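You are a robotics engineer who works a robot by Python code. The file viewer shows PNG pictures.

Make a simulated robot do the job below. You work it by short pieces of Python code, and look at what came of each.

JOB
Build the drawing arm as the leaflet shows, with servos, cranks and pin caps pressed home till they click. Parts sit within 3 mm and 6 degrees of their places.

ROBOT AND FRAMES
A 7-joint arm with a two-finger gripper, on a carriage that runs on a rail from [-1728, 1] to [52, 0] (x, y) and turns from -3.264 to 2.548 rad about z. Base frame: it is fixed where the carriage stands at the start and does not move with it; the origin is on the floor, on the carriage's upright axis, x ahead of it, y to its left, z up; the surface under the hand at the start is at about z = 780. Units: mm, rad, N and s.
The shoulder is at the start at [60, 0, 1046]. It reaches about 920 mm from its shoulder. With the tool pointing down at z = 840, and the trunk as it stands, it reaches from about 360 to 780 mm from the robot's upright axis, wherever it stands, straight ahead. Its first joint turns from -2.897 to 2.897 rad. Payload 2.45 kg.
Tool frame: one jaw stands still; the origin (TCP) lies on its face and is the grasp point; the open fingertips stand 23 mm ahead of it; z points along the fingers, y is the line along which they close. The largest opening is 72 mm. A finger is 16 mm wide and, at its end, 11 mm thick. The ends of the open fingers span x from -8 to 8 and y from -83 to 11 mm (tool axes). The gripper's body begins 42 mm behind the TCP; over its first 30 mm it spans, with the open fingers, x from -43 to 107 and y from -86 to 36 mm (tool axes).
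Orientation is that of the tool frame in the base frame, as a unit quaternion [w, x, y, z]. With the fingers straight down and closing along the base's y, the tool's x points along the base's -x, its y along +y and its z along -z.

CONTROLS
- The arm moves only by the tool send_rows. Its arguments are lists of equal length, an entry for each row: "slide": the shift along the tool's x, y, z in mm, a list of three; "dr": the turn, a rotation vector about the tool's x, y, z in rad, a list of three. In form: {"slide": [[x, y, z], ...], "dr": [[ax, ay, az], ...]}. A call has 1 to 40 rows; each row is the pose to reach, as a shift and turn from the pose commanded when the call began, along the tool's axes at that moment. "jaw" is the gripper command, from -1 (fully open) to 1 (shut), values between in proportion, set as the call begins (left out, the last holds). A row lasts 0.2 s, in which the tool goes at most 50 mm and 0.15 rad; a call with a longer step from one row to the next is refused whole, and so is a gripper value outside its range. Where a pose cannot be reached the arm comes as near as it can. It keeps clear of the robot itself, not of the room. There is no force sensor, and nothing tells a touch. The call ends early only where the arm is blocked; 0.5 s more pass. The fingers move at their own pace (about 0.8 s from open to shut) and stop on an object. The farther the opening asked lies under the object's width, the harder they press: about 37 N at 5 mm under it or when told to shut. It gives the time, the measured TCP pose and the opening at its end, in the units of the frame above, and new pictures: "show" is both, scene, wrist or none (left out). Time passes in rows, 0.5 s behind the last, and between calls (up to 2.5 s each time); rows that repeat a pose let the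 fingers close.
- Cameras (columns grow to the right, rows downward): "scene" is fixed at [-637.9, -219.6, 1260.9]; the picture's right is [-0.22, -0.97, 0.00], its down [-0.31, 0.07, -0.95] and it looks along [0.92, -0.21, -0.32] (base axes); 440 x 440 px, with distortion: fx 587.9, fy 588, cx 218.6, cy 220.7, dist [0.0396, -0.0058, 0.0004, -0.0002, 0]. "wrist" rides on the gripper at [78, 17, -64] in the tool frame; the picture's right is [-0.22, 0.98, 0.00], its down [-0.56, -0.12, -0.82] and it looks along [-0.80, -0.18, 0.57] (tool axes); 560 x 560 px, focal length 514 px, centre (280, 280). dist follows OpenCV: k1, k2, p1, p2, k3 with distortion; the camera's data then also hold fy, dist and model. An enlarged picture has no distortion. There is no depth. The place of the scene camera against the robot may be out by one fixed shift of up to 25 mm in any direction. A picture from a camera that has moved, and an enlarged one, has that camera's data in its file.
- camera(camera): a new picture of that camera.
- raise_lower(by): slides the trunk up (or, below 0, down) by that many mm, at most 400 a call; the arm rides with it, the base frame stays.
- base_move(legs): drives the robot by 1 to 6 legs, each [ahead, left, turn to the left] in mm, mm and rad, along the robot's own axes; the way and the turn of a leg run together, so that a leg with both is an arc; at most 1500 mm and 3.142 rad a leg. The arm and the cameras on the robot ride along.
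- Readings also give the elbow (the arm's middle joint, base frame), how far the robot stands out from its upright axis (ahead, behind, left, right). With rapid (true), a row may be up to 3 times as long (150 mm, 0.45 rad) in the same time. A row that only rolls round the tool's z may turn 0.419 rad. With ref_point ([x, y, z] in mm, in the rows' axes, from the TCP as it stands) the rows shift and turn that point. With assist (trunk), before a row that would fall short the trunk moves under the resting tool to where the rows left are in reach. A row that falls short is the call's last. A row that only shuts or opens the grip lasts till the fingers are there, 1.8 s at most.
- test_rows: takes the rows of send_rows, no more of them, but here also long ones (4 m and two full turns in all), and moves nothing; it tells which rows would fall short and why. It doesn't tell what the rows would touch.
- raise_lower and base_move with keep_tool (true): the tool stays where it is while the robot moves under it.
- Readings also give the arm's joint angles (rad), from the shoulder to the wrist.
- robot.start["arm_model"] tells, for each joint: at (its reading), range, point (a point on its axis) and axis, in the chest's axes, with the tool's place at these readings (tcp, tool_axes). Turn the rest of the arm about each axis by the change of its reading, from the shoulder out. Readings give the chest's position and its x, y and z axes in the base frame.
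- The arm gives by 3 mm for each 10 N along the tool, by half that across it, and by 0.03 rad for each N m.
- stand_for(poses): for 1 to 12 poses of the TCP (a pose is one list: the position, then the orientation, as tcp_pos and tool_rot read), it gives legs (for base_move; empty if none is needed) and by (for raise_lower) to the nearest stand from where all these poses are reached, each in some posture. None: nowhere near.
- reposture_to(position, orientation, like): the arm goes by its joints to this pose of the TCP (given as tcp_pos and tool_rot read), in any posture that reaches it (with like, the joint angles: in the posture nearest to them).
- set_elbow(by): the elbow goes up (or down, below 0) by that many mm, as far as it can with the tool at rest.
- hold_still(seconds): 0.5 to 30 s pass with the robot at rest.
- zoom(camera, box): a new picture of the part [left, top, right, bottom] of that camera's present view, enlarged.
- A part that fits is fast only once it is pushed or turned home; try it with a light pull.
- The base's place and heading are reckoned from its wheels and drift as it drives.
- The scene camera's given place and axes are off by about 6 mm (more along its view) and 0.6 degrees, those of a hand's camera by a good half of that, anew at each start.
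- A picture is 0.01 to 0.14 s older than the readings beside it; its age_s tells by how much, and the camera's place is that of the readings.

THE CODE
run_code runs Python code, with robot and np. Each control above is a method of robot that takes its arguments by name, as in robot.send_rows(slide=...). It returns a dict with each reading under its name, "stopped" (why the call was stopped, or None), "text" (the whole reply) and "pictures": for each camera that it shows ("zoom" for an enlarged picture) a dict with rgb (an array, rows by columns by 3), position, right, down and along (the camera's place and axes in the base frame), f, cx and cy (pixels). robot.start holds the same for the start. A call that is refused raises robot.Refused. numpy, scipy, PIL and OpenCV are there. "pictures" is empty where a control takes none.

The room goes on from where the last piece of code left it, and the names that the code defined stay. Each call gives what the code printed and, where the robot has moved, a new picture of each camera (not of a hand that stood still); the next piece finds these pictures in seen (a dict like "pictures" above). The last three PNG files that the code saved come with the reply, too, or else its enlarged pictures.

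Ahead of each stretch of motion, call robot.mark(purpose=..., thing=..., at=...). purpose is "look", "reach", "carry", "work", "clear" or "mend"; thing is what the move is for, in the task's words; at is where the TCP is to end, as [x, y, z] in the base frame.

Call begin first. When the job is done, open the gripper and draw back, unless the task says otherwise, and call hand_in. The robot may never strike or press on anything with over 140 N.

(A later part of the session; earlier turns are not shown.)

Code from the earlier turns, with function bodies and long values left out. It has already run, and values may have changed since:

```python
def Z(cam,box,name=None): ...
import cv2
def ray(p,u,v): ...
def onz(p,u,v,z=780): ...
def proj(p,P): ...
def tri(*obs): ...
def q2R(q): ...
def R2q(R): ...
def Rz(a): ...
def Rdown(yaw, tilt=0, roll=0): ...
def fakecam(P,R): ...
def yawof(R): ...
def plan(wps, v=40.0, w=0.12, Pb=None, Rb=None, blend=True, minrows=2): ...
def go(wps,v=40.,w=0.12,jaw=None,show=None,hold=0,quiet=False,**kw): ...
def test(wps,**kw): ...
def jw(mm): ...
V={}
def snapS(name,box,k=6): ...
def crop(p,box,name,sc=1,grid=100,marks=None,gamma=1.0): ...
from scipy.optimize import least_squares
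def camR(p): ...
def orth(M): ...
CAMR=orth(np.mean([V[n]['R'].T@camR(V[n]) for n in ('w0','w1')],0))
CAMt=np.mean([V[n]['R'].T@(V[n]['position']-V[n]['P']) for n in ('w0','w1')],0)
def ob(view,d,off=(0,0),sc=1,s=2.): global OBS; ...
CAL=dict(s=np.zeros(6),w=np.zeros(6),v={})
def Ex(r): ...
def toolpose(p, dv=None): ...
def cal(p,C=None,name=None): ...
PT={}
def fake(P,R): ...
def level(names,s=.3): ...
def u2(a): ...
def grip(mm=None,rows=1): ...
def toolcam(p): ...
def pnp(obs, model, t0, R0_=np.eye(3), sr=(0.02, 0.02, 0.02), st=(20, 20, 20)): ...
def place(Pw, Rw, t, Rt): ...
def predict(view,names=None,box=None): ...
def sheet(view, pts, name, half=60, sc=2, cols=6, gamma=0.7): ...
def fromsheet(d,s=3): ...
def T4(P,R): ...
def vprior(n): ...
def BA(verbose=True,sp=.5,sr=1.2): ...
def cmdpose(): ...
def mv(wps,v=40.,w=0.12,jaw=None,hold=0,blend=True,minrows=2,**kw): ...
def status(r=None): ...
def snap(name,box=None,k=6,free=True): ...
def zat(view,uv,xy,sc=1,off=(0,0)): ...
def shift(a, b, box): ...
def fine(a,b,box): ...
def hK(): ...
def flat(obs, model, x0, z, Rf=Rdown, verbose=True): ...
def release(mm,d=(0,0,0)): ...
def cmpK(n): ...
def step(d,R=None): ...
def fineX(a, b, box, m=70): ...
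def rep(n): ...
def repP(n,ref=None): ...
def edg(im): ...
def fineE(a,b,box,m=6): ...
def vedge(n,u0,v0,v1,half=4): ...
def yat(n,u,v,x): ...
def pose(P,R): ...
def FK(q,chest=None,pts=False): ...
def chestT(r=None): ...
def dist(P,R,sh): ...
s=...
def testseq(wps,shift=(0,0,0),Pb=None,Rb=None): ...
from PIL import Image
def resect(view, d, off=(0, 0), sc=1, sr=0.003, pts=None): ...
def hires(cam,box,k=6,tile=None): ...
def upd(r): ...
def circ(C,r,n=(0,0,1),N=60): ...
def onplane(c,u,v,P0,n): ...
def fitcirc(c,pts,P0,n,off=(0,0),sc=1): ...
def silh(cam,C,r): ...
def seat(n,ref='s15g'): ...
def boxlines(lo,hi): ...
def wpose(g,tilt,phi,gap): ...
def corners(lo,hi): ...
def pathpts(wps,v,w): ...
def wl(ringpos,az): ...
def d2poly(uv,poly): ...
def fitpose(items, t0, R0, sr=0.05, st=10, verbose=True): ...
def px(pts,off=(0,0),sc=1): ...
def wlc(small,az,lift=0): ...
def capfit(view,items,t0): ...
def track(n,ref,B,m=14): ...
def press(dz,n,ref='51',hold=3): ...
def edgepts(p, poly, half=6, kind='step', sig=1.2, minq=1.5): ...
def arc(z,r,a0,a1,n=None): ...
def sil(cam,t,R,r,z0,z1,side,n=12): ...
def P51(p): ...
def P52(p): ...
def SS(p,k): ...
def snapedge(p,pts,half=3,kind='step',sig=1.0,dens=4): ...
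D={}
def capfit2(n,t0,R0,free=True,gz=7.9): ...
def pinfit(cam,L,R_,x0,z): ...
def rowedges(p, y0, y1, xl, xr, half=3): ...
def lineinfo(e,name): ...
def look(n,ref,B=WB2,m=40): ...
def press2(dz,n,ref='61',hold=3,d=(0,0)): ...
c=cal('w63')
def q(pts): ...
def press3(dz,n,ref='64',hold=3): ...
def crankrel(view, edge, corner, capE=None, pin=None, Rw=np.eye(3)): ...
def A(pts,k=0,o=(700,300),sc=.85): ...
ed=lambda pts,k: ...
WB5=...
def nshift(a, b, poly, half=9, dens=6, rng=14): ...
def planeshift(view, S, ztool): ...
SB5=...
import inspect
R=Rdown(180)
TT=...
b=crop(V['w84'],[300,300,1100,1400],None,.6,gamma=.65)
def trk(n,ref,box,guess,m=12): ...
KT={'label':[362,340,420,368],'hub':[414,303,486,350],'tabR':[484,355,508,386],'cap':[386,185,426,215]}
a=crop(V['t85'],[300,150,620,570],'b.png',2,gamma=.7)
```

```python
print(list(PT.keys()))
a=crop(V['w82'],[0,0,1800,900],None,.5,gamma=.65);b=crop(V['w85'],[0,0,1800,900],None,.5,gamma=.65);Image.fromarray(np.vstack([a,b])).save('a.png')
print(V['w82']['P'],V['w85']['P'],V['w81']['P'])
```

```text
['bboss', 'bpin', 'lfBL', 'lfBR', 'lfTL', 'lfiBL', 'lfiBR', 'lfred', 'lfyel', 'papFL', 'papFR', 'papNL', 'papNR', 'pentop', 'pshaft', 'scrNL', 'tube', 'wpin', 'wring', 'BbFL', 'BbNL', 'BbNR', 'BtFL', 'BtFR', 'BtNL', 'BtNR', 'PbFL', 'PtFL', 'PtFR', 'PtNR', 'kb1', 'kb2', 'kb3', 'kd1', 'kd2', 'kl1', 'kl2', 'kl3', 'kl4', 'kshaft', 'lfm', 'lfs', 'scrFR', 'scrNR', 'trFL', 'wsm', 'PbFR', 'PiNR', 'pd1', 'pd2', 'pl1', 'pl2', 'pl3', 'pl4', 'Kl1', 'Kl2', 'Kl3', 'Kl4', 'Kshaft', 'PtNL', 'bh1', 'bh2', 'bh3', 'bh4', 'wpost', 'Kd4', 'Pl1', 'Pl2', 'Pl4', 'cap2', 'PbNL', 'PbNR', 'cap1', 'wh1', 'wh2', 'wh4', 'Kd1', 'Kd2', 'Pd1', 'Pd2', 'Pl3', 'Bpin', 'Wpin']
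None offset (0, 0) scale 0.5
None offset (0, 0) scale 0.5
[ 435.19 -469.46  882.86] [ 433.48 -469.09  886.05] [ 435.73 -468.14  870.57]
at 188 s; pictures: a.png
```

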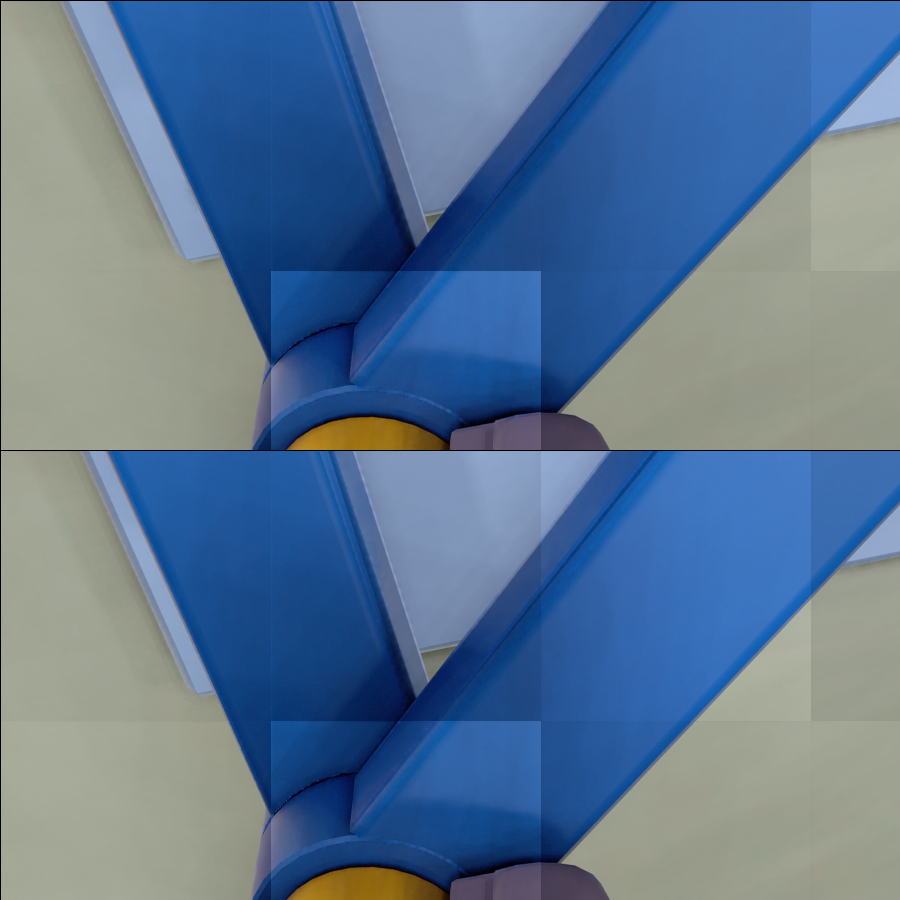

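```python
def cam_at(name,P,R):
    p=V[name];q={k:p[k] for k in p if k in('f','cx','cy')}
    M=R@CAMR@Ex(CAL['w'][3:]*1e-3);q['position']=P+R@(CAMt+CAL['w'][:3]);q.update(right=M[:,0],down=M[:,1],along=M[:,2]);return q
g=trk('w85','w82',[340,470,410,540],(21,-34),m=15);print(g)
R0_=V['w82']['R']
for dz in (2.9,3.1,3.3):
    A=onz(cam_at('w82',np.array([0,0,882.9]),R0_),373,520,780.2);B=onz(cam_at('w85',np.array([0,0,882.9+dz]),R0_),373+g[0],520+g[1],780.2)
    print(dz,(A-B).round(2))
print(V['w82']['R'].round(4),V['w85']['R'].round(4))
Image.fromarray(np.zeros((8,8,3),np.uint8)).save('a.png')
```

```text
[  6.75 -29.5    0.74]
2.9 [ 0.07 -0.07  0.  ]
3.1 [-0.05  0.    0.  ]
3.3 [-0.17  0.08  0.  ]
[[-1.  0. -0.]
 [ 0.  1. -0.]
 [ 0. -0. -1.]] [[-1. -0.  0.]
 [-0.  1. -0.]
 [-0. -0. -1.]]
at 188 s; pictures: a.png
```

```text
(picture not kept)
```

```python
r=mv([(np.array([436.8,-469.1,883.5]),R),(np.array([436.7,-469.1,879.5]),R)],v=8,hold=1,minrows=2)
snapS('t86',[165,215,290,325],k=6)
print({k:trk('t86','t81',b,(0,-22)).tolist() for k,b in KT.items()})
a=crop(V['t86'],[300,150,620,570],'b.png',2,gamma=.7)
```

```text
4 rows t 188.6 cmd [ 436.7 -469.1  879.5] meas [ 436.21 -467.97  879.23] err [-0.49  1.13 -0.27] roterr [-4.3  1.8  0.9] yaw -179.95 w 14.3 q [1.26, 0.91, 0.48, 1.58, -0.79, 0.91, -0.78] 
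{'label': [-0.25, -21.5, 0.99], 'hub': [0.0, -21.5, 0.99], 'tabR': [0.25, -21.0, 0.87], 'cap': [0.25, -21.0, 0.97]}
b.png offset (300, 150) scale 2
at 189 s; pictures: scene, wrist, b.png
```

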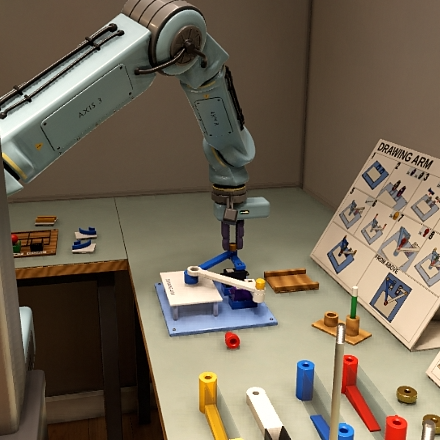

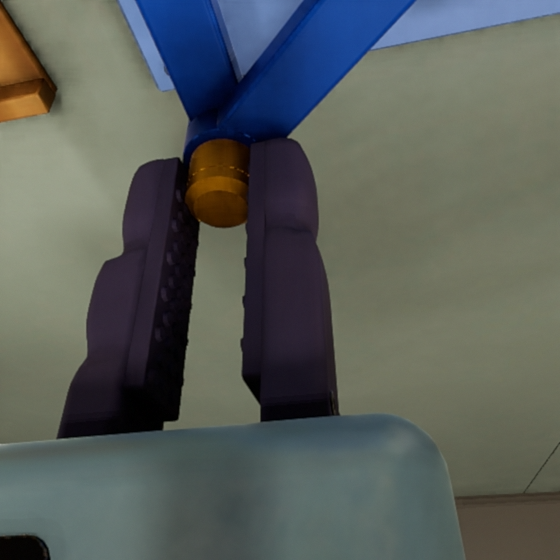

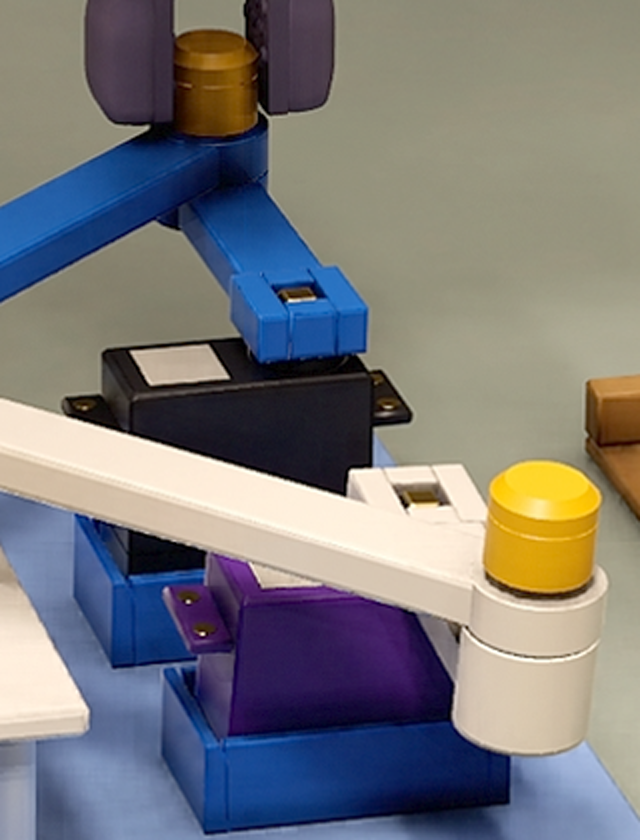

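```python
r=mv([(np.array([436.5,-469.3,870.6]),R)],v=12,hold=2,minrows=2)
snapS('s87',[205,220,278,293]); track('s87','s59',SB5)
a=crop(V['s87'],[0,0,440,440],'b.png',2,gamma=.8)
```

```text
5 rows t 189.7 cmd [ 436.5 -469.3  870.6] meas [ 436.41 -468.63  870.43] err [-0.09  0.67 -0.17] roterr [-4.   1.7  0.5] yaw -179.97 w 14.3 q [1.25, 0.93, 0.47, 1.58, -0.79, 0.9, -0.78] 
s87 {'cap': [1.93, 0.34, 0.89], 'link': [-0.97, -2.68, 0.85], 'crankdisc': [-1.28, -2.68, 0.96], 'hub': [-0.99, -3.52, 0.95], 'label': [-1.0, -3.59, 0.9]}
b.png offset (0, 0) scale 2
at 190 s; pictures: scene, wrist, b.png
```

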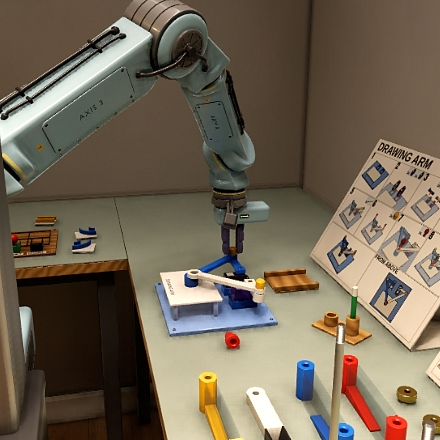

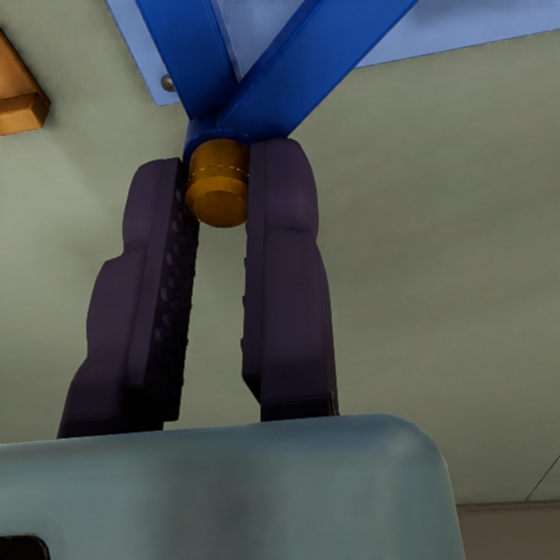

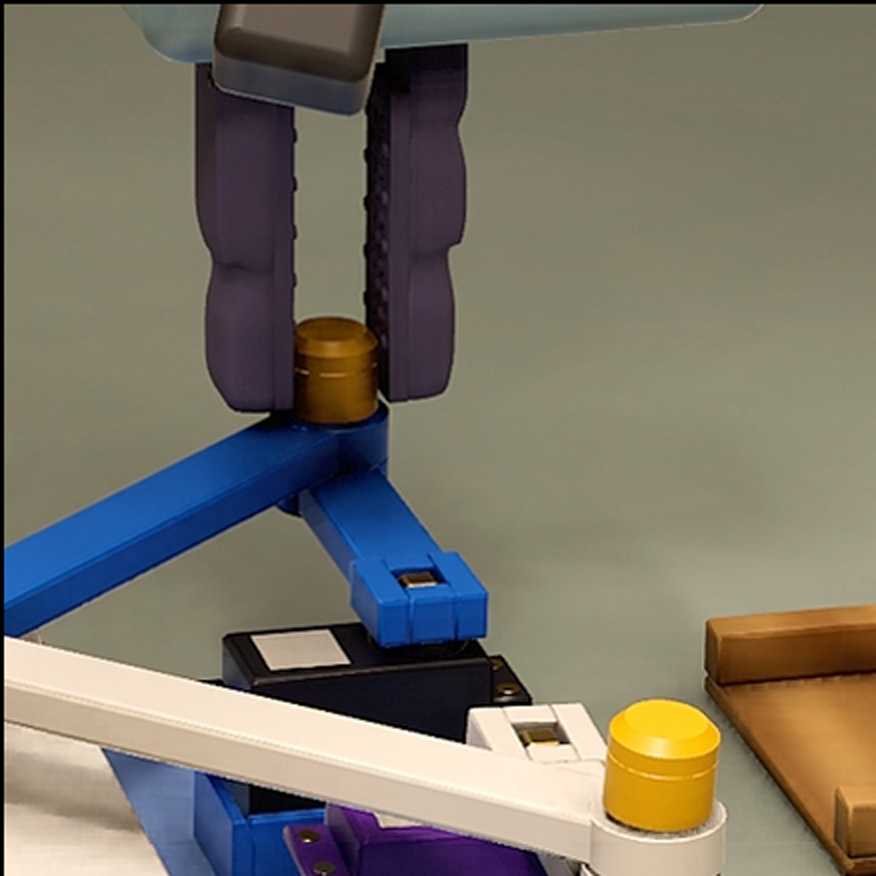

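```python
robot.mark(purpose='mend',thing='black servo (press home with the fingertip)',at=[382.3,-465.5,843.2])
release(30,(0,1.1,0.5))
r=mv([(np.array([425.,-467.0,873.5]),R),(np.array([396.,-465.5,872.]),R),(np.array([383.,-465.5,862.]),R),(np.array([383.,-465.5,854.]),R)],v=45,hold=1)
snapS('s88',[205,220,278,293]); track('s88','s59',SB5,20); snap('w88',[100,0,400,280],free=True)
a=crop(V['s88'],[0,0,440,440],'b.png',2,gamma=.8)
b=crop(V['w88'],[0,0,1800,1680],'a.png',.55,gamma=.65)
```

```text
t 190.3 cmd [ 436.5 -468.2  871.1] meas [ 433.95 -468.48  870.15] err [-2.55 -0.28 -0.95] roterr [4.1 0.5 0.2] yaw -179.99 w 29.6 q [1.26, 0.93, 0.48, 1.58, -0.78, 0.9, -0.78] 
4 rows t 191.2 cmd [ 383.  -465.5  854. ] meas [ 382.67 -465.63  852.67] err [-0.33 -0.13 -1.33] roterr [ 5.7 -0.3  0.1] yaw -180.00 w 29.6 q [1.35, 0.91, 0.46, 1.71, -0.8, 0.78, -0.77] 
s88 {'cap': [-20.0, 20.0, 0.2], 'link': [-2.79, -1.09, 0.45], 'crankdisc': [-2.27, 0.22, 0.78], 'hub': [-2.06, -5.74, 0.8], 'label': [-2.25, -5.83, 0.74]}
b.png offset (0, 0) scale 2
a.png offset (0, 0) scale 0.55
at 191 s; pictures: scene, wrist, b.png, a.png
```

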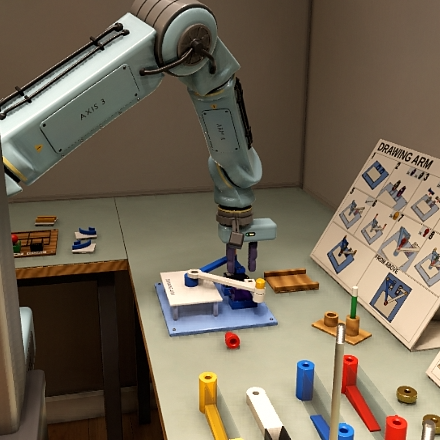

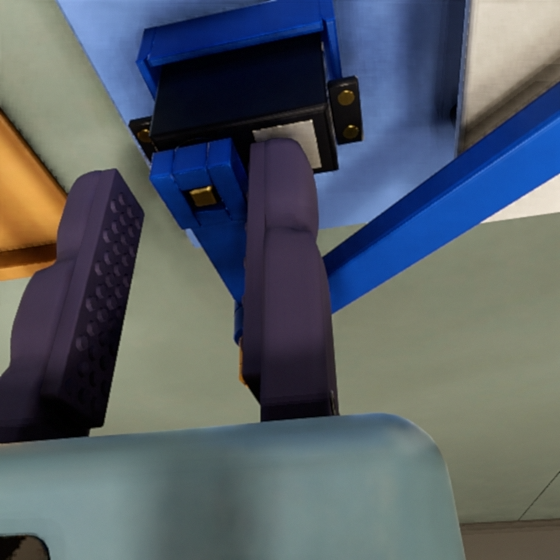

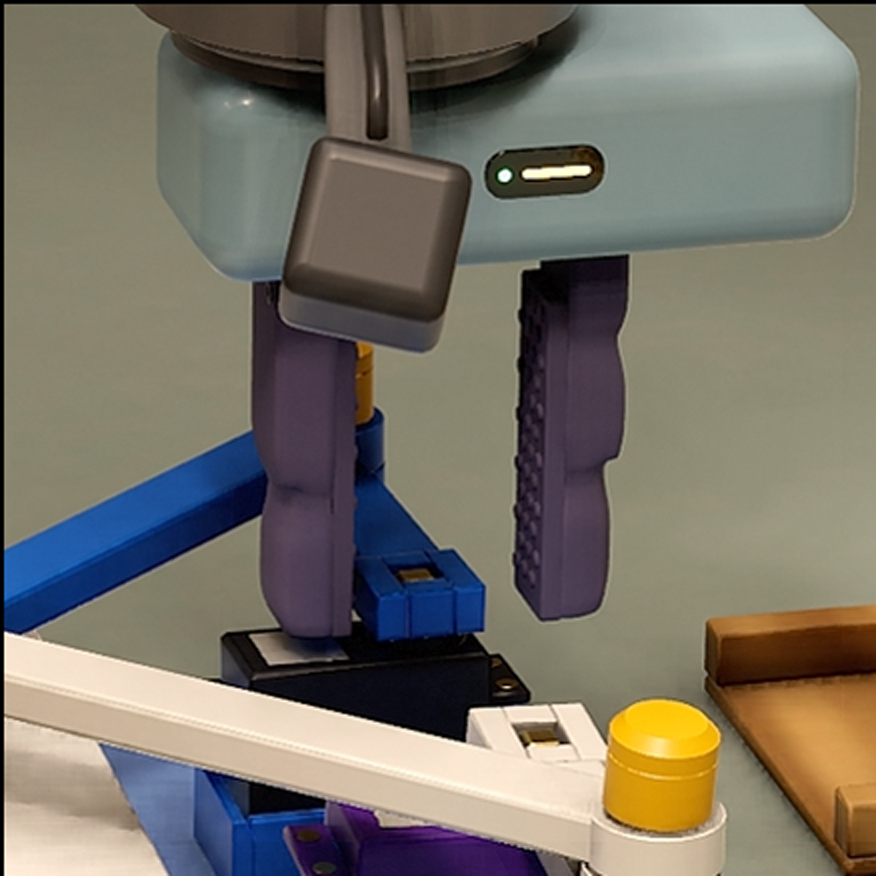

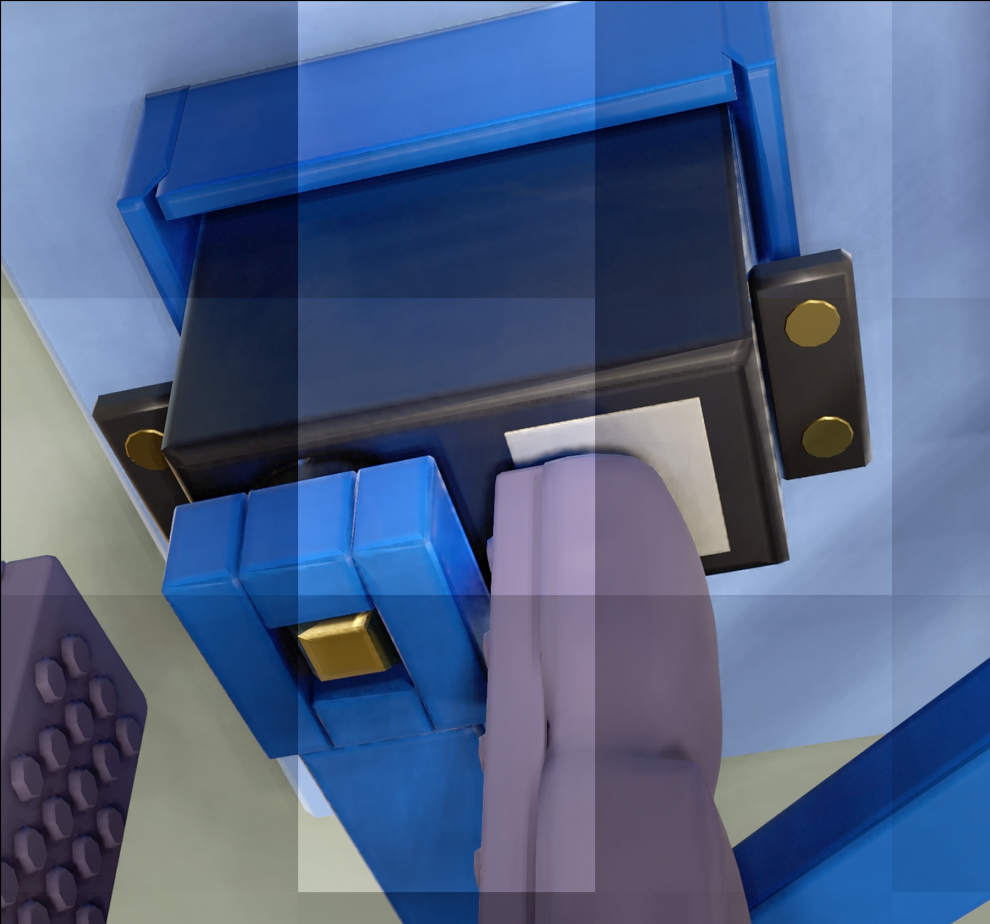

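```python
r=mv([(np.array([384.0,-465.5,850.2]),R),(np.array([382.3,-465.5,846.8]),R),(np.array([382.2,-465.5,843.0]),R)],v=7,hold=2,blend=False)
snapS('s89',[205,220,278,293]); track('s89','s59',{k:SB5[k] for k in ['crankdisc','hub','label']},14)
r=mv([(np.array([382.3,-465.5,853.]),R)],v=15,hold=1)
snapS('s90',[205,220,278,293]); track('s90','s59',{k:SB5[k] for k in ['crankdisc','hub','label']},14); snap('w90',[100,0,400,280],free=True)
a=crop(V['s90'],[0,0,440,440],'b.png',2,gamma=.8)
b=crop(V['w90'],[0,0,1800,1680],'a.png',.55,gamma=.65)
```

```text
6 rows t 192.5 cmd [ 382.2 -465.5  843. ] meas [ 380.73 -464.42  847.94] err [-1.47  1.08  4.94] roterr [2.8 1.  0.1] yaw -179.99 w 29.6 q [1.34, 0.92, 0.46, 1.71, -0.8, 0.77, -0.76] 
s89 {'crankdisc': [-0.57, -0.47, 0.91], 'hub': [0.0, 0.03, 0.87], 'label': [-0.22, 0.17, 0.77]}
4 rows t 193.4 cmd [ 382.3 -465.5  853. ] meas [ 381.72 -466.25  852.72] err [-0.58 -0.75 -0.28] roterr [5.  1.3 0.1] yaw -180.00 w 29.6 q [1.35, 0.91, 0.46, 1.71, -0.79, 0.78, -0.77] 
s90 {'crankdisc': [-0.15, 0.64, 0.91], 'hub': [0.1, 0.0, 0.87], 'label': [0.02, 0.06, 0.9]}
b.png offset (0, 0) scale 2
a.png offset (0, 0) scale 0.55
at 193 s; pictures: scene, wrist, b.png, a.png
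```

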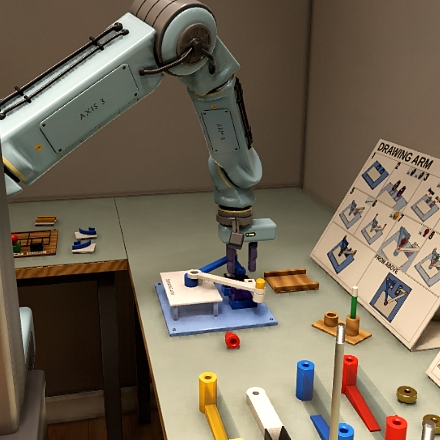

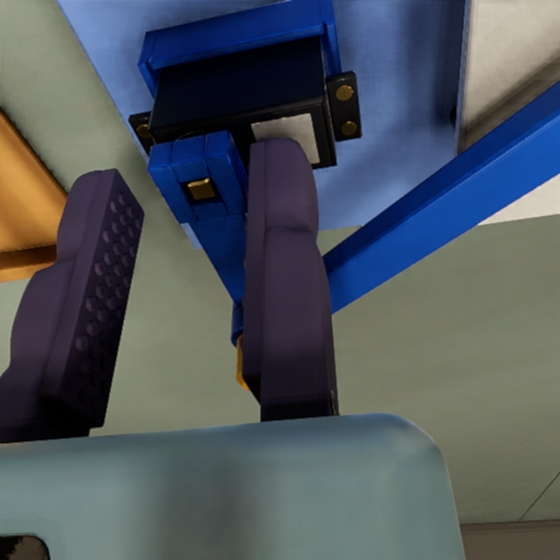

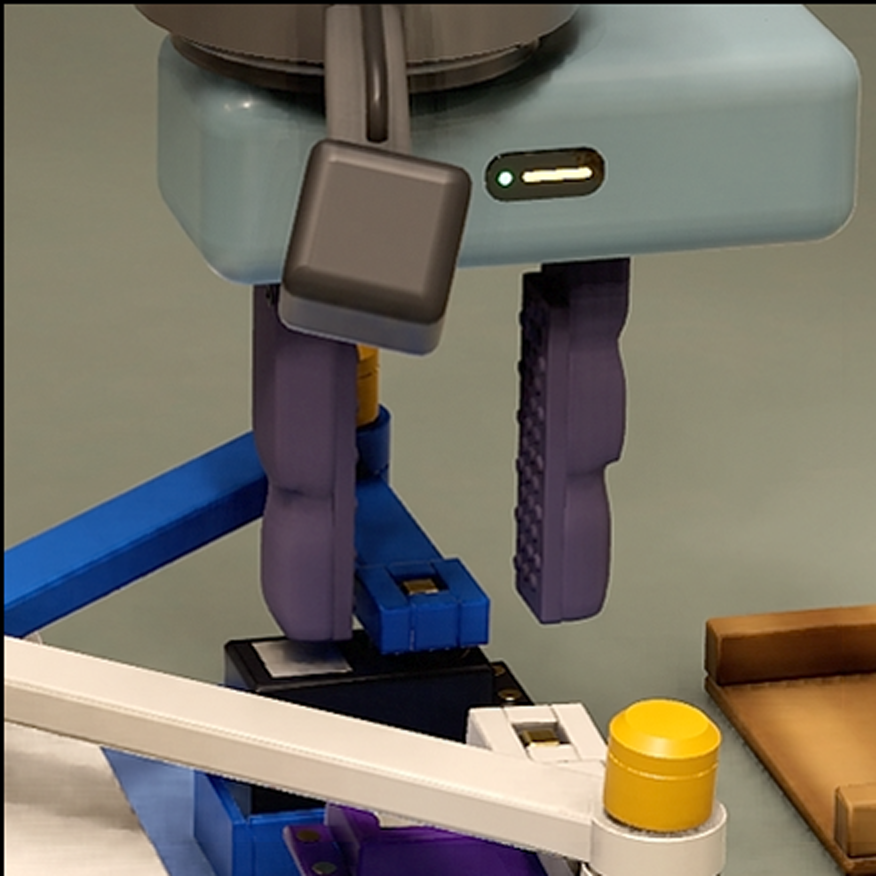

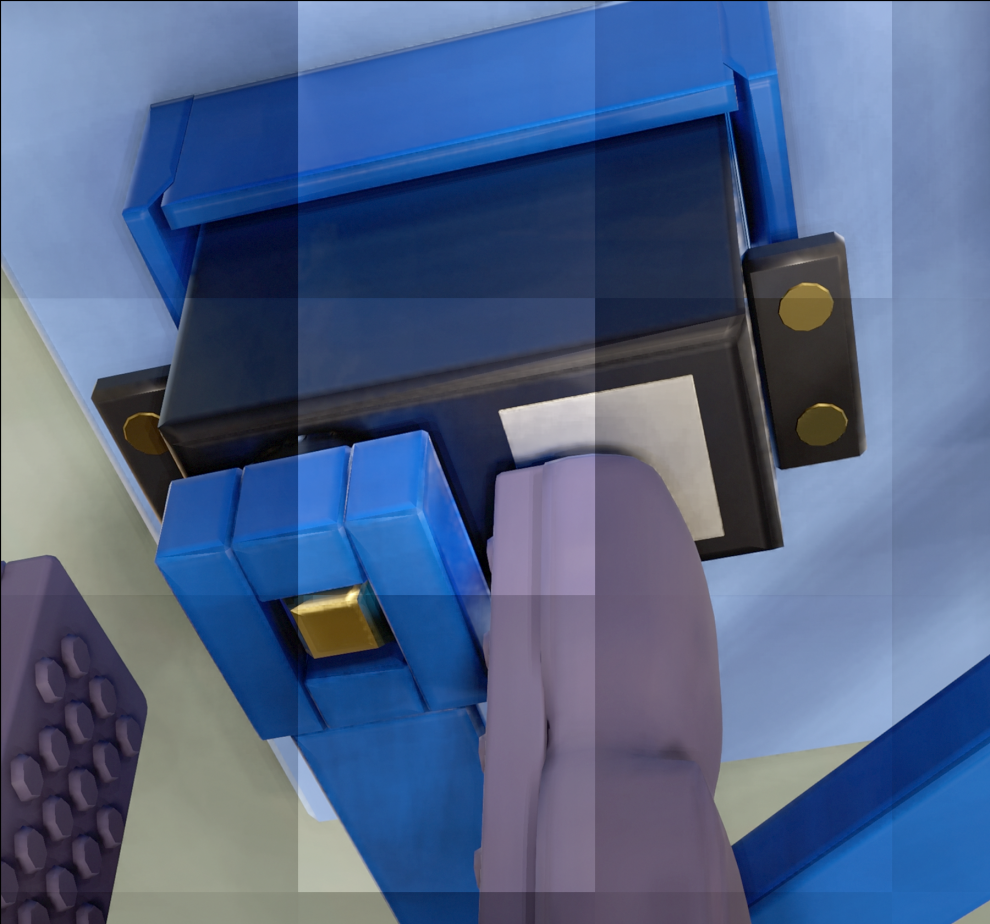

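```python
def Ry(d): return Ex(np.array([0,np.radians(d),0.]))
R=Rdown(180); Rw=Ry(-5.5)@R
wps=[(np.array([380.,-466,884]),R),(np.array([320.,-468,903]),Ry(-3)@R),(np.array([256.5,-468.7,895.]),Rw)]
print(test(wps))
robot.mark(purpose='reach',thing='yellow pin cap on the white crank',at=[258.4,-468.7,874.9])
r=mv(wps,v=45,hold=2)
snap('w91',[100,0,400,280],free=True); snapS('s91',[205,235,278,308])
b=crop(V['w91'],[0,0,1800,1680],'a.png',.55,gamma=.8)
a=crop(V['s51'],[0,0,440,440],None,1.5,gamma=.8);b=crop(V['s91'],[0,0,440,440],None,1.5,gamma=.8);Image.fromarray(np.hstack([a,b])).save('b.png')
```

```text
6 every row is in reach
None
8 rows t 195.1 cmd [ 256.5 -468.7  895. ] meas [ 254.98 -469.06  895.28] err [-1.52 -0.36  0.28] roterr [-5.1  1.8  1.3] yaw -179.90 w 29.6 q [1.72, 0.77, 0.59, 1.92, -0.76, 0.68, -0.96] 
a.png offset (0, 0) scale 0.55
None offset (0, 0) scale 1.5
None offset (0, 0) scale 1.5
at 195 s; pictures: scene, wrist, a.png, b.png
```

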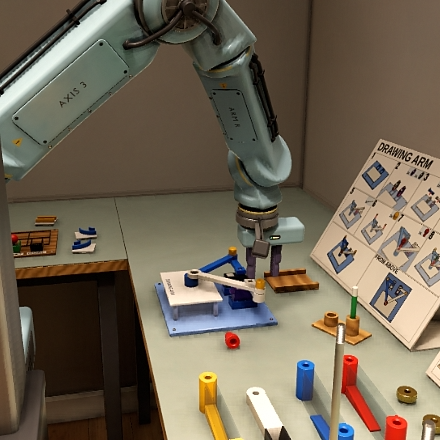

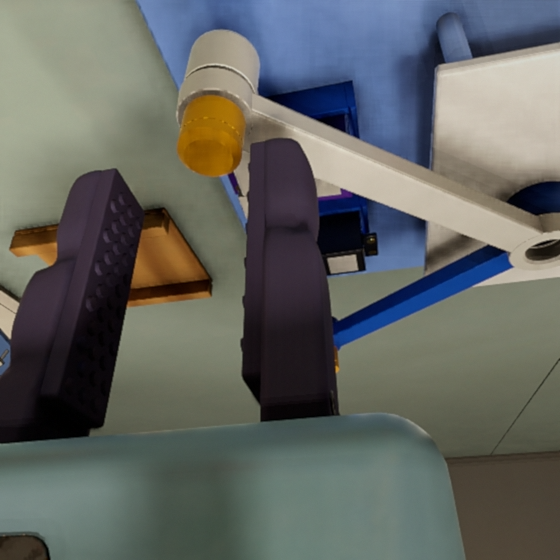

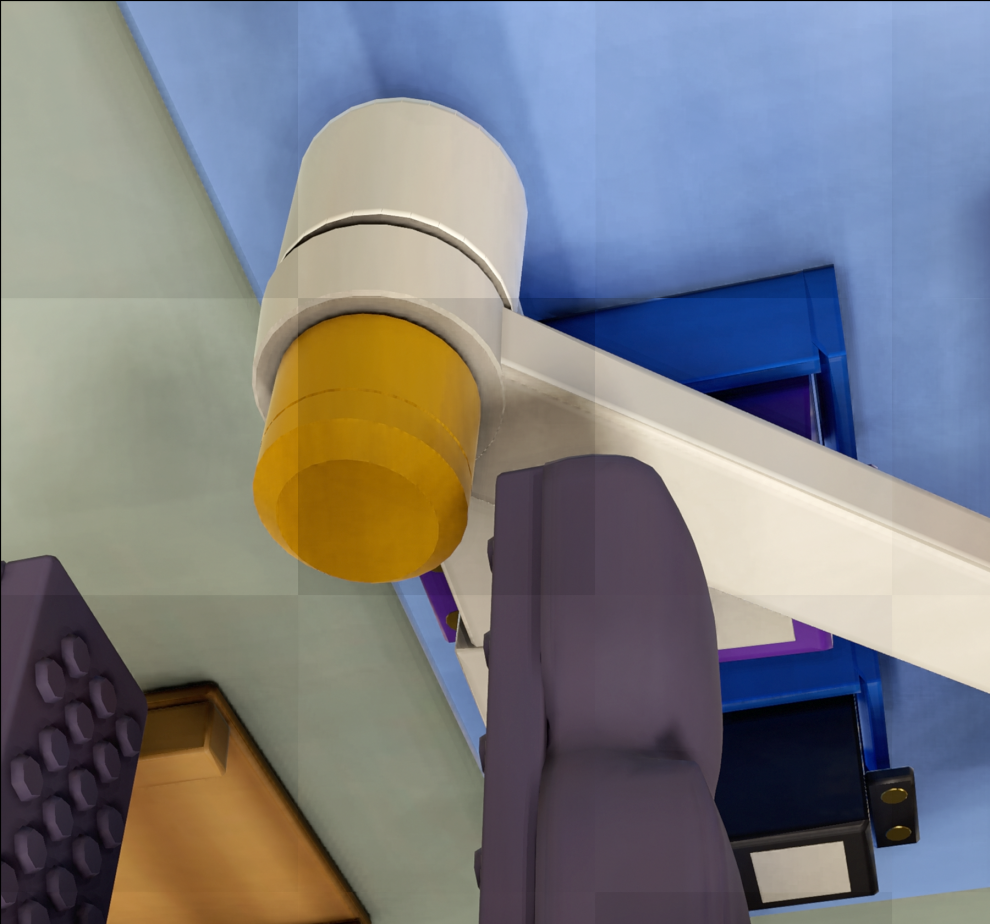

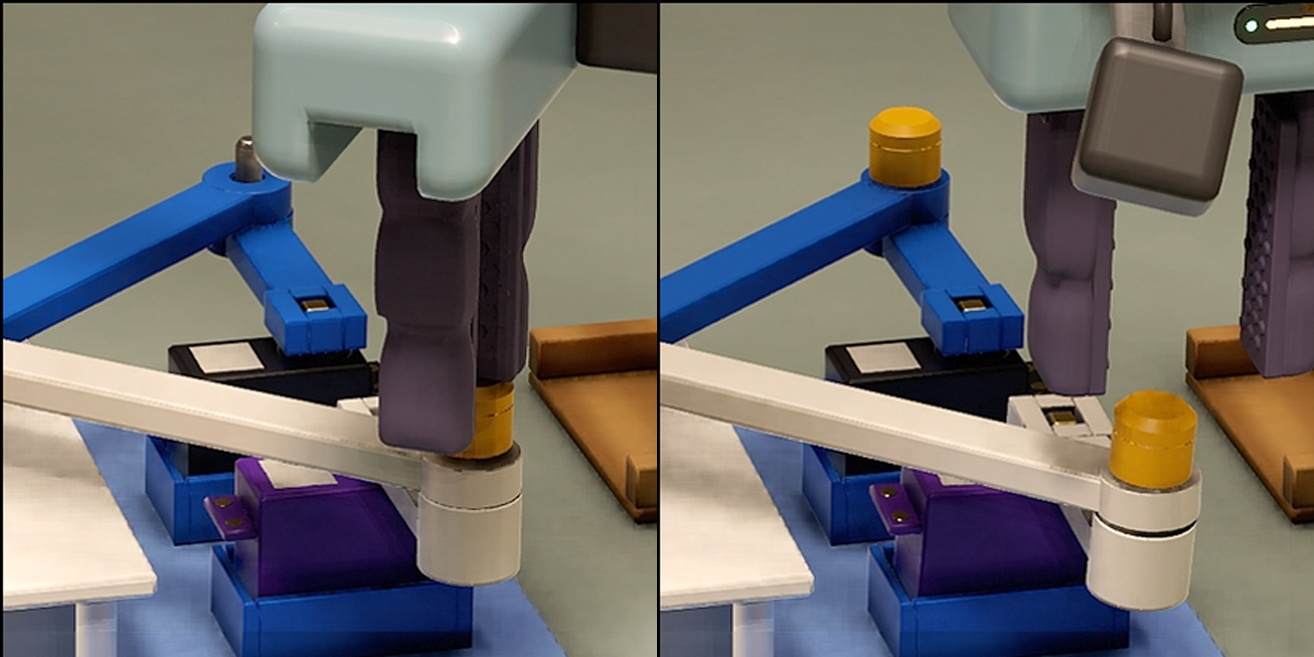

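```python
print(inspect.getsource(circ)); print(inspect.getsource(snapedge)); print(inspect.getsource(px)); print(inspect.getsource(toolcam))
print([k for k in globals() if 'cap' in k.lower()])
a=crop(V['w91'],[400,120,1040,1120],None,1,gamma=1.0);b=crop(V['w81'],[400,520,1040,1520],None,1,gamma=.65);Image.fromarray(np.hstack([a,b])).save('a.png')
```

```text
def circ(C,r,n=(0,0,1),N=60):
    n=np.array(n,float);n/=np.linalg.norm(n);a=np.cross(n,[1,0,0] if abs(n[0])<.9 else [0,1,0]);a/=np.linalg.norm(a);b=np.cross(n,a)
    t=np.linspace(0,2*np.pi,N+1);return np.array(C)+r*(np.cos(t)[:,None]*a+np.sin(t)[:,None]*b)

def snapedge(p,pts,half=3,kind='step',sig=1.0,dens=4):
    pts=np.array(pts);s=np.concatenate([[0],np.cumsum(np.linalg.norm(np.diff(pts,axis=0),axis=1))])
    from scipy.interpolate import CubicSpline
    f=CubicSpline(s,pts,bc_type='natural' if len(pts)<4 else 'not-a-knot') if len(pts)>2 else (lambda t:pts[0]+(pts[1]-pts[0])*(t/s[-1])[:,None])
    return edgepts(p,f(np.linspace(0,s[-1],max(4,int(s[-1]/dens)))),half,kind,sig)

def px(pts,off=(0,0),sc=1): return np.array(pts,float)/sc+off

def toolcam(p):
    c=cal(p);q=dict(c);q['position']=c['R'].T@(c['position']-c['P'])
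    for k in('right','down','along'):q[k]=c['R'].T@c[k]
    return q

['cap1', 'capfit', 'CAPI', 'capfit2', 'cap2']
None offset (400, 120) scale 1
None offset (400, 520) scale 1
at 195 s; pictures: a.png
```

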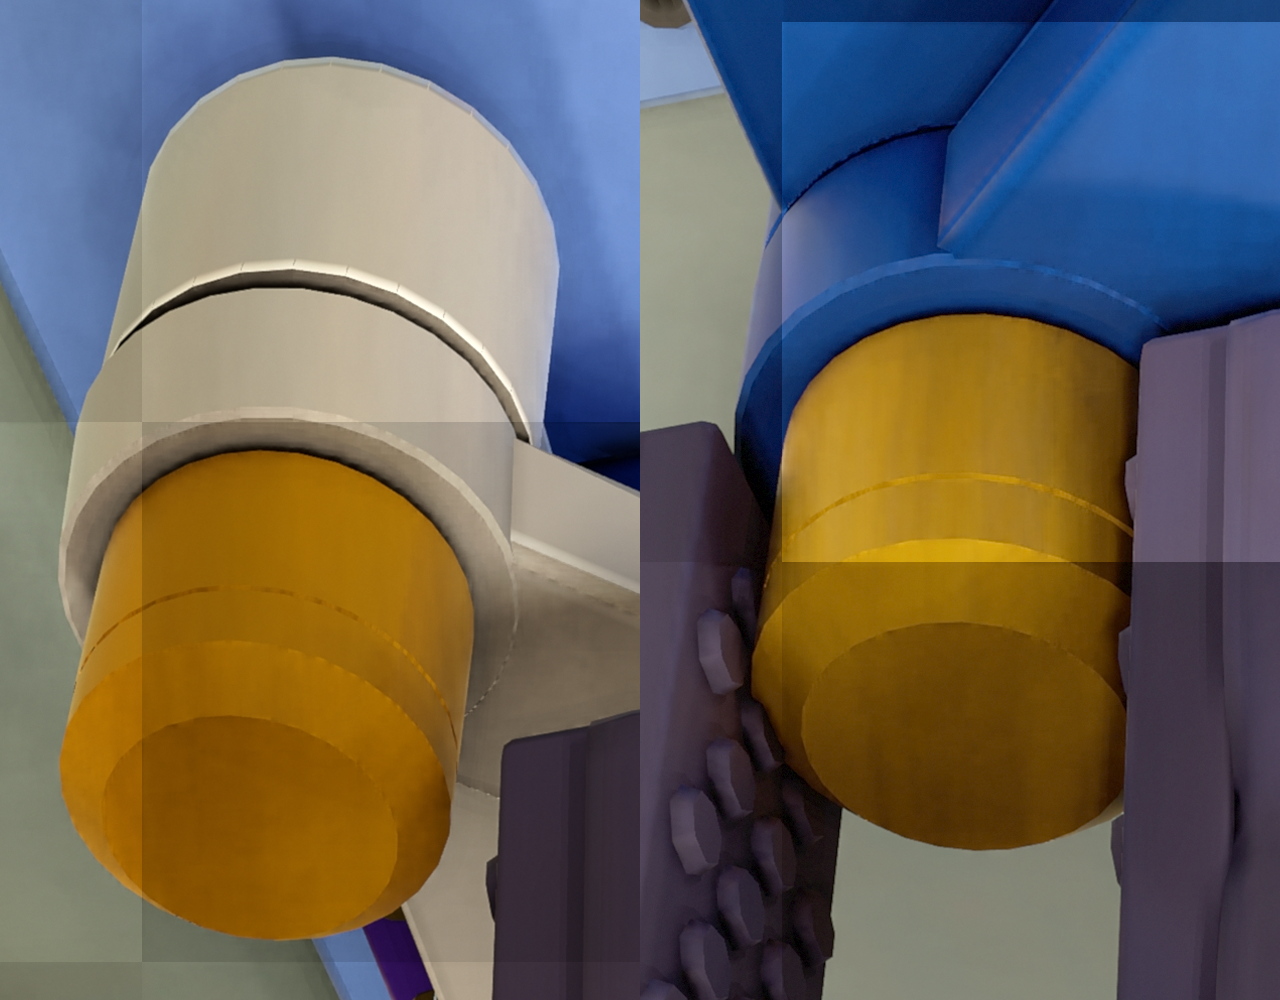

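```python
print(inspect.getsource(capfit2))
def capitems(view,top,bev,gro,bot,off):
    p=V[view]
    return [(circ((0,0,0),5.75),px(top,off),1.5),(circ((0,0,-2.5),8),px(bev,off),1.5),(circ((0,0,-5.5),8),px(gro,off),1.5),(circ((0,0,-14),8),px(bot,off),1.5)]
from scipy.optimize import least_squares
D={'w91':dict(off=(400,120),top=[(103,800),(125,753),(180,722),(235,716),(300,729),(360,768),(394,822),(396,865),(372,910),(330,934),(270,940),(205,928),(145,893),(113,850)],
   bev=[(61,765),(78,712),(120,668),(170,646),(225,640),(290,650),(350,677),(410,728),(445,785),(449,845),(425,892),(75,830),(105,872)],
   gro=[(100,640),(150,603),(220,588),(290,594),(360,622),(420,672)],bot=[(120,513),(160,476),(210,455),(265,450),(330,461),(390,490),(440,537),(468,590)]),
   'w81':dict(off=(400-640,520),top=[(803,715),(822,670),(870,636),(950,623),(1020,634),(1080,668),(1115,715),(1112,800),(1060,836),(980,850),(900,838),(840,803),(810,760)],
   bev=[(753,670),(775,615),(820,572),(880,546),(945,539),(1020,548),(1080,572),(1120,598),(762,725),(790,770)],
   gro=[(800,530),(860,490),(940,475),(1020,483),(1080,503),(1125,530)],bot=[(795,410),(830,362),(890,326),(970,313),(1050,323),(1120,355)])}
def resf(x):
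    o=[]
    rt,zb,zg=x[12:15]
    for i,(v,d) in enumerate(D.items()):
        t=x[6*i:6*i+3];Rm=np.diag([1.,-1,-1])@Ex(x[6*i+3:6*i+6]);cam=toolcam(v)
        for M,k in((circ((0,0,0),rt),'top'),(circ((0,0,-zb),8),'bev'),(circ((0,0,-zg),8),'gro'),(circ((0,0,-14),8),'bot')):
            uv=proj(cam,M@Rm.T+t);o+=[d2poly(p,uv)/1.5 for p in px(d[k],d['off'])]
        o.append(x[6*i+5]*100)
    o+=list(x[9:11]/0.01)
    return np.array(o)
s=least_squares(resf,[0,-9,32,0,0,0,.4,-7.6,12,0,0,0,5.75,2.5,5.5],loss='soft_l1',x_scale=[1,1,1,.01,.01,.01]*2+[1]*3)
print(s.x[:3],np.degrees(s.x[3:6]),s.x[6:9],np.degrees(s.x[9:12]),s.x[12:],np.abs(s.fun).mean())
c=cal('w91');print('world top',c['P']+c['R']@s.x[:3],'axis',c['R']@np.diag([1.,-1,-1])@Ex(s.x[3:6])@[0,0,1],c['P'])
CAPD=s.x[12:].copy()
```

```text
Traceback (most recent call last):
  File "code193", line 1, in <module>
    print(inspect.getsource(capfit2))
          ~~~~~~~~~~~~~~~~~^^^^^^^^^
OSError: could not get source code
at 195 s; pictures: none, as the robot has not moved
```

```python
from scipy.optimize import least_squares
D={'w91':dict(off=(400,120),top=[(103,800),(125,753),(180,722),(235,716),(300,729),(360,768),(394,822),(396,865),(372,910),(330,934),(270,940),(205,928),(145,893),(113,850)],
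   bev=[(61,765),(78,712),(120,668),(170,646),(225,640),(290,650),(350,677),(410,728),(445,785),(449,845),(425,892),(75,830),(105,872)],
   gro=[(100,640),(150,603),(220,588),(290,594),(360,622),(420,672)],bot=[(120,513),(160,476),(210,455),(265,450),(330,461),(390,490),(440,537),(468,590)]),
   'w81':dict(off=(400-640,520),top=[(803,715),(822,670),(870,636),(950,623),(1020,634),(1080,668),(1115,715),(1112,800),(1060,836),(980,850),(900,838),(840,803),(810,760)],
   bev=[(753,670),(775,615),(820,572),(880,546),(945,539),(1020,548),(1080,572),(1120,598),(762,725),(790,770)],
   gro=[(800,530),(860,490),(940,475),(1020,483),(1080,503),(1125,530)],bot=[(795,410),(830,362),(890,326),(970,313),(1050,323),(1120,355)])}
def resf(x):
    o=[]
    rt,zb,zg=x[12:15]
    for i,(v,d) in enumerate(D.items()):
        t=x[6*i:6*i+3];Rm=np.diag([1.,-1,-1])@Ex(x[6*i+3:6*i+6]);cam=toolcam(v)
        for M,k in((circ((0,0,0),rt),'top'),(circ((0,0,-zb),8),'bev'),(circ((0,0,-zg),8),'gro'),(circ((0,0,-14),8),'bot')):
            uv=proj(cam,M@Rm.T+t);o+=[d2poly(p,uv)/1.5 for p in px(d[k],d['off'])]
        o.append(x[6*i+5]*100)
    o+=list(x[9:11]/0.01)
    return np.array(o)
s=least_squares(resf,[0,-9,32,0,0,0,.4,-7.6,12,0,0,0,5.75,2.5,5.5],loss='soft_l1',x_scale=[1,1,1,.01,.01,.01]*2+[1]*3)
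print(s.x[:3],np.degrees(s.x[3:6]),s.x[6:9],np.degrees(s.x[9:12]),s.x[12:],np.abs(s.fun).mean())
c=cal('w91');print('world top',c['P']+c['R']@s.x[:3],'axis',c['R']@np.diag([1.,-1,-1])@Ex(s.x[3:6])@[0,0,1],c['P'])
CAPD=s.x[12:].copy()
```

```text
[ -2.35 -12.77  32.53] [-2.66 -0.03 -0.09] [-0.75 -7.83 13.07] [-1.01  0.51 -0.01] [5.98 1.93 5.22] 0.9617897277698836
world top [ 260.92 -481.84  863.07] axis [-0.09 -0.04  0.99] [ 255.49 -468.94  895.18]
at 195 s; pictures: none, as the robot has not moved
```

```python
Pc,Rc=cmdpose()
top=Pc+Rc@np.array([-1.2,-12.35,31.2]); ax=np.array([-0.092,-0.044,0.995]);ax/=np.linalg.norm(ax)
def Rup(ax):
    v=np.cross([0,0,1.],ax);s_=np.linalg.norm(v);return Ex(v/s_*np.arcsin(s_))
R2=Rup(ax)@Rdown(180)
Pg=top-R2@np.array([0,-9.0,12.4]);print(top,Pg)
robot.mark(purpose='reach',thing='yellow pin cap on the white crank',at=Pg.round(1).tolist())
r=mv([(Pg+ax*14,R2),(Pg+ax*7,R2),(Pg,R2)],v=10,hold=2)
snap('w92',[100,0,400,280],free=True); snapS('s92',[205,235,278,308])
a=crop(V['w92'],[300,300,1100,1400],None,.6,gamma=.8);b=crop(V['w81'],[300,300,1100,1400],None,.6,gamma=.65);Image.fromarray(np.hstack([a,b])).save('a.png')
a=crop(V['s92'],[0,0,440,440],'b.png',2,gamma=.8)
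```

```text
[ 260.68 -481.05  864.06] [ 259.53 -472.6   876.79]
6 rows t 196.4 cmd [ 259.53 -472.6   876.79] meas [ 258.59 -472.81  877.25] err [-0.93 -0.2   0.46] roterr [-2.   2.8 -0.7] yaw 179.85 w 29.6 q [1.71, 0.83, 0.58, 1.87, -0.76, 0.72, -0.99] 
None offset (300, 300) scale 0.6
None offset (300, 300) scale 0.6
b.png offset (0, 0) scale 2
at 196 s; pictures: scene, wrist, a.png, b.png
```

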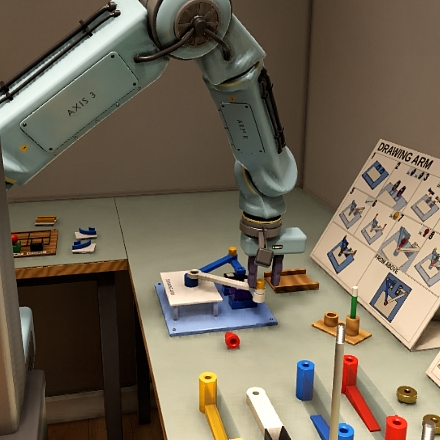

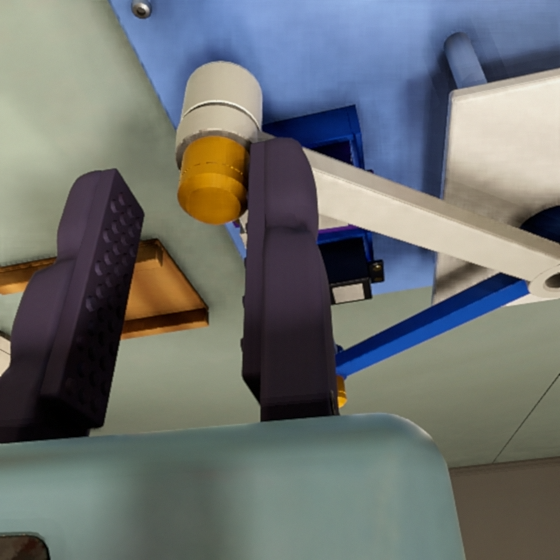

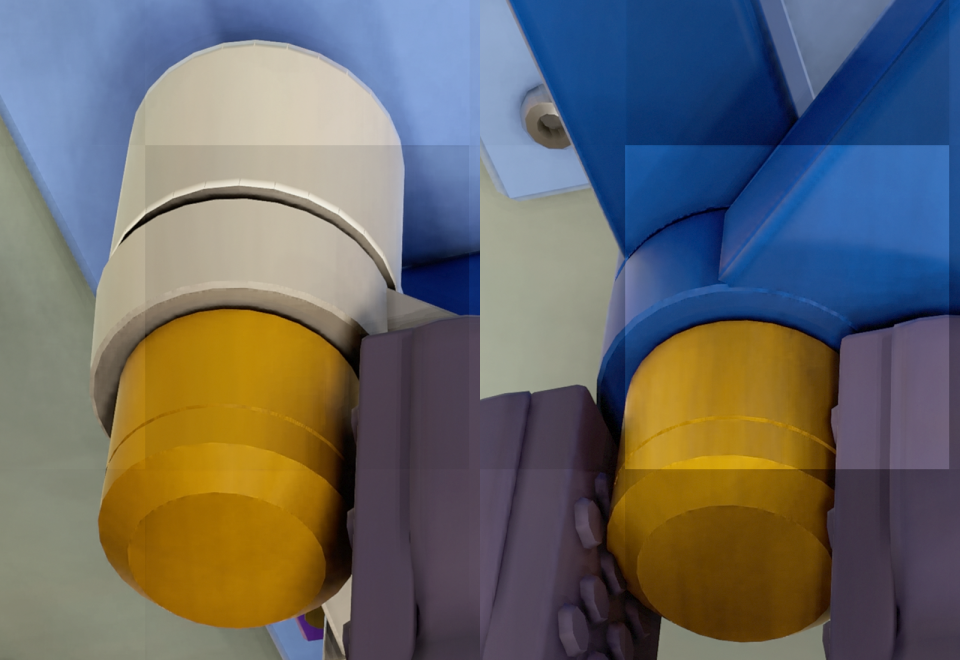

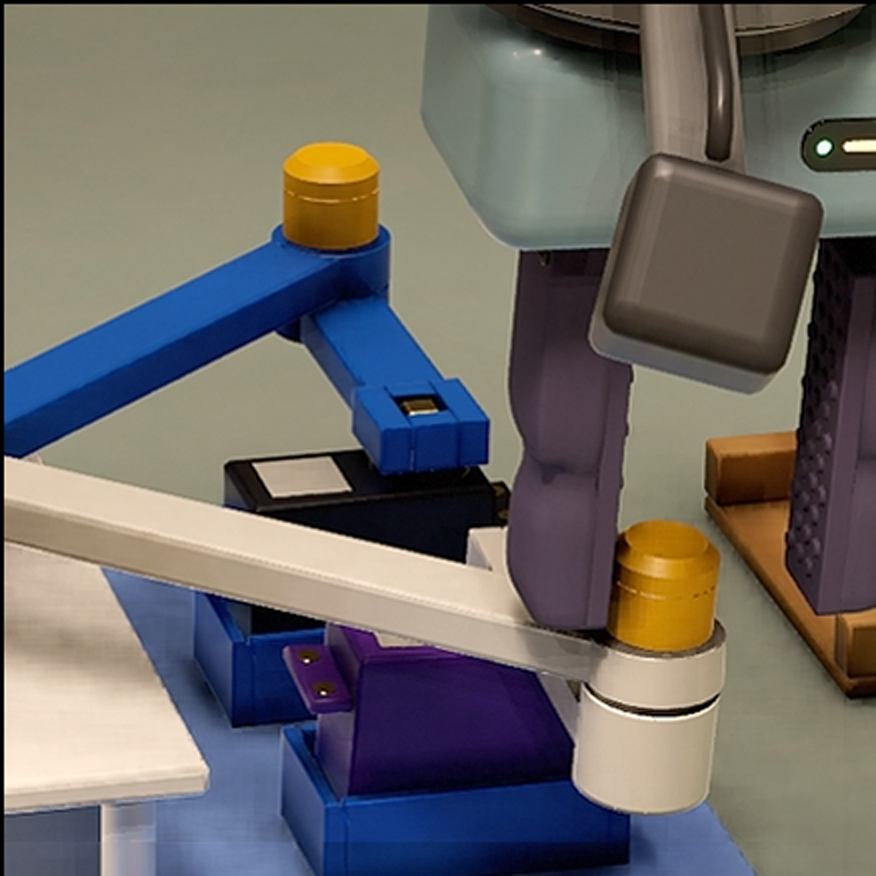

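```python
grip(None,1)
robot.mark(purpose='work',thing='yellow pin cap on the white crank',at=[267.3,-470.3,880.8])
Pc,Rc=cmdpose()
Pu=np.array([267.3,-470.3,880.8])
r=mv([(Pu,R)],v=4,w=0.03,hold=3,minrows=4)
snap('w93',[100,0,400,280],free=False); snapS('s93',[205,235,278,308])
print(trk('w93','w81',[540,960,800,1310],(0,-15),m=45))
print({k:trk('s93','s51',b,(0,0),m=12).tolist() for k,b in {'dots':[138,328,168,360],'boss':[276,362,350,392],'label':[170,305,232,328],'sock':[136,380,176,420]}.items()})
a=crop(V['w93'],[300,300,1100,1400],None,.6,gamma=.8);b=crop(V['w81'],[300,300,1100,1400],None,.6,gamma=.65);Image.fromarray(np.hstack([a,b])).save('a.png')
a=crop(V['s51'],[0,0,440,440],None,1.5,gamma=.8);b=crop(V['s93'],[0,0,440,440],None,1.5,gamma=.8);Image.fromarray(np.hstack([a,b])).save('b.png')
```

```text
t 197.2 cmd [ 259.53 -472.6   876.79] meas [ 258.59 -472.87  877.3 ] err [-0.93 -0.27  0.51] roterr [-2.5  2.7 -0.8] yaw 179.85 w 14.7 q [1.71, 0.83, 0.58, 1.87, -0.76, 0.72, -0.99] 
9 rows t 199.1 cmd [ 267.3 -470.3  880.8] meas [ 265.65 -469.28  881.39] err [-1.65  1.02  0.59] roterr [-1.1 -3.3 -2. ] yaw 179.88 w 14.7 q [1.61, 0.79, 0.5, 1.88, -0.81, 0.73, -0.9] 
[ 42.   -14.5    0.83]
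{'dots': [-0.25, -4.0, 0.9], 'boss': [0.0, -1.75, 0.86], 'label': [0.25, -2.75, 0.83], 'sock': [0.0, 0.0, 0.99]}
None offset (300, 300) scale 0.6
None offset (300, 300) scale 0.6
None offset (0, 0) scale 1.5
None offset (0, 0) scale 1.5
at 199 s; pictures: scene, wrist, a.png, b.png
```

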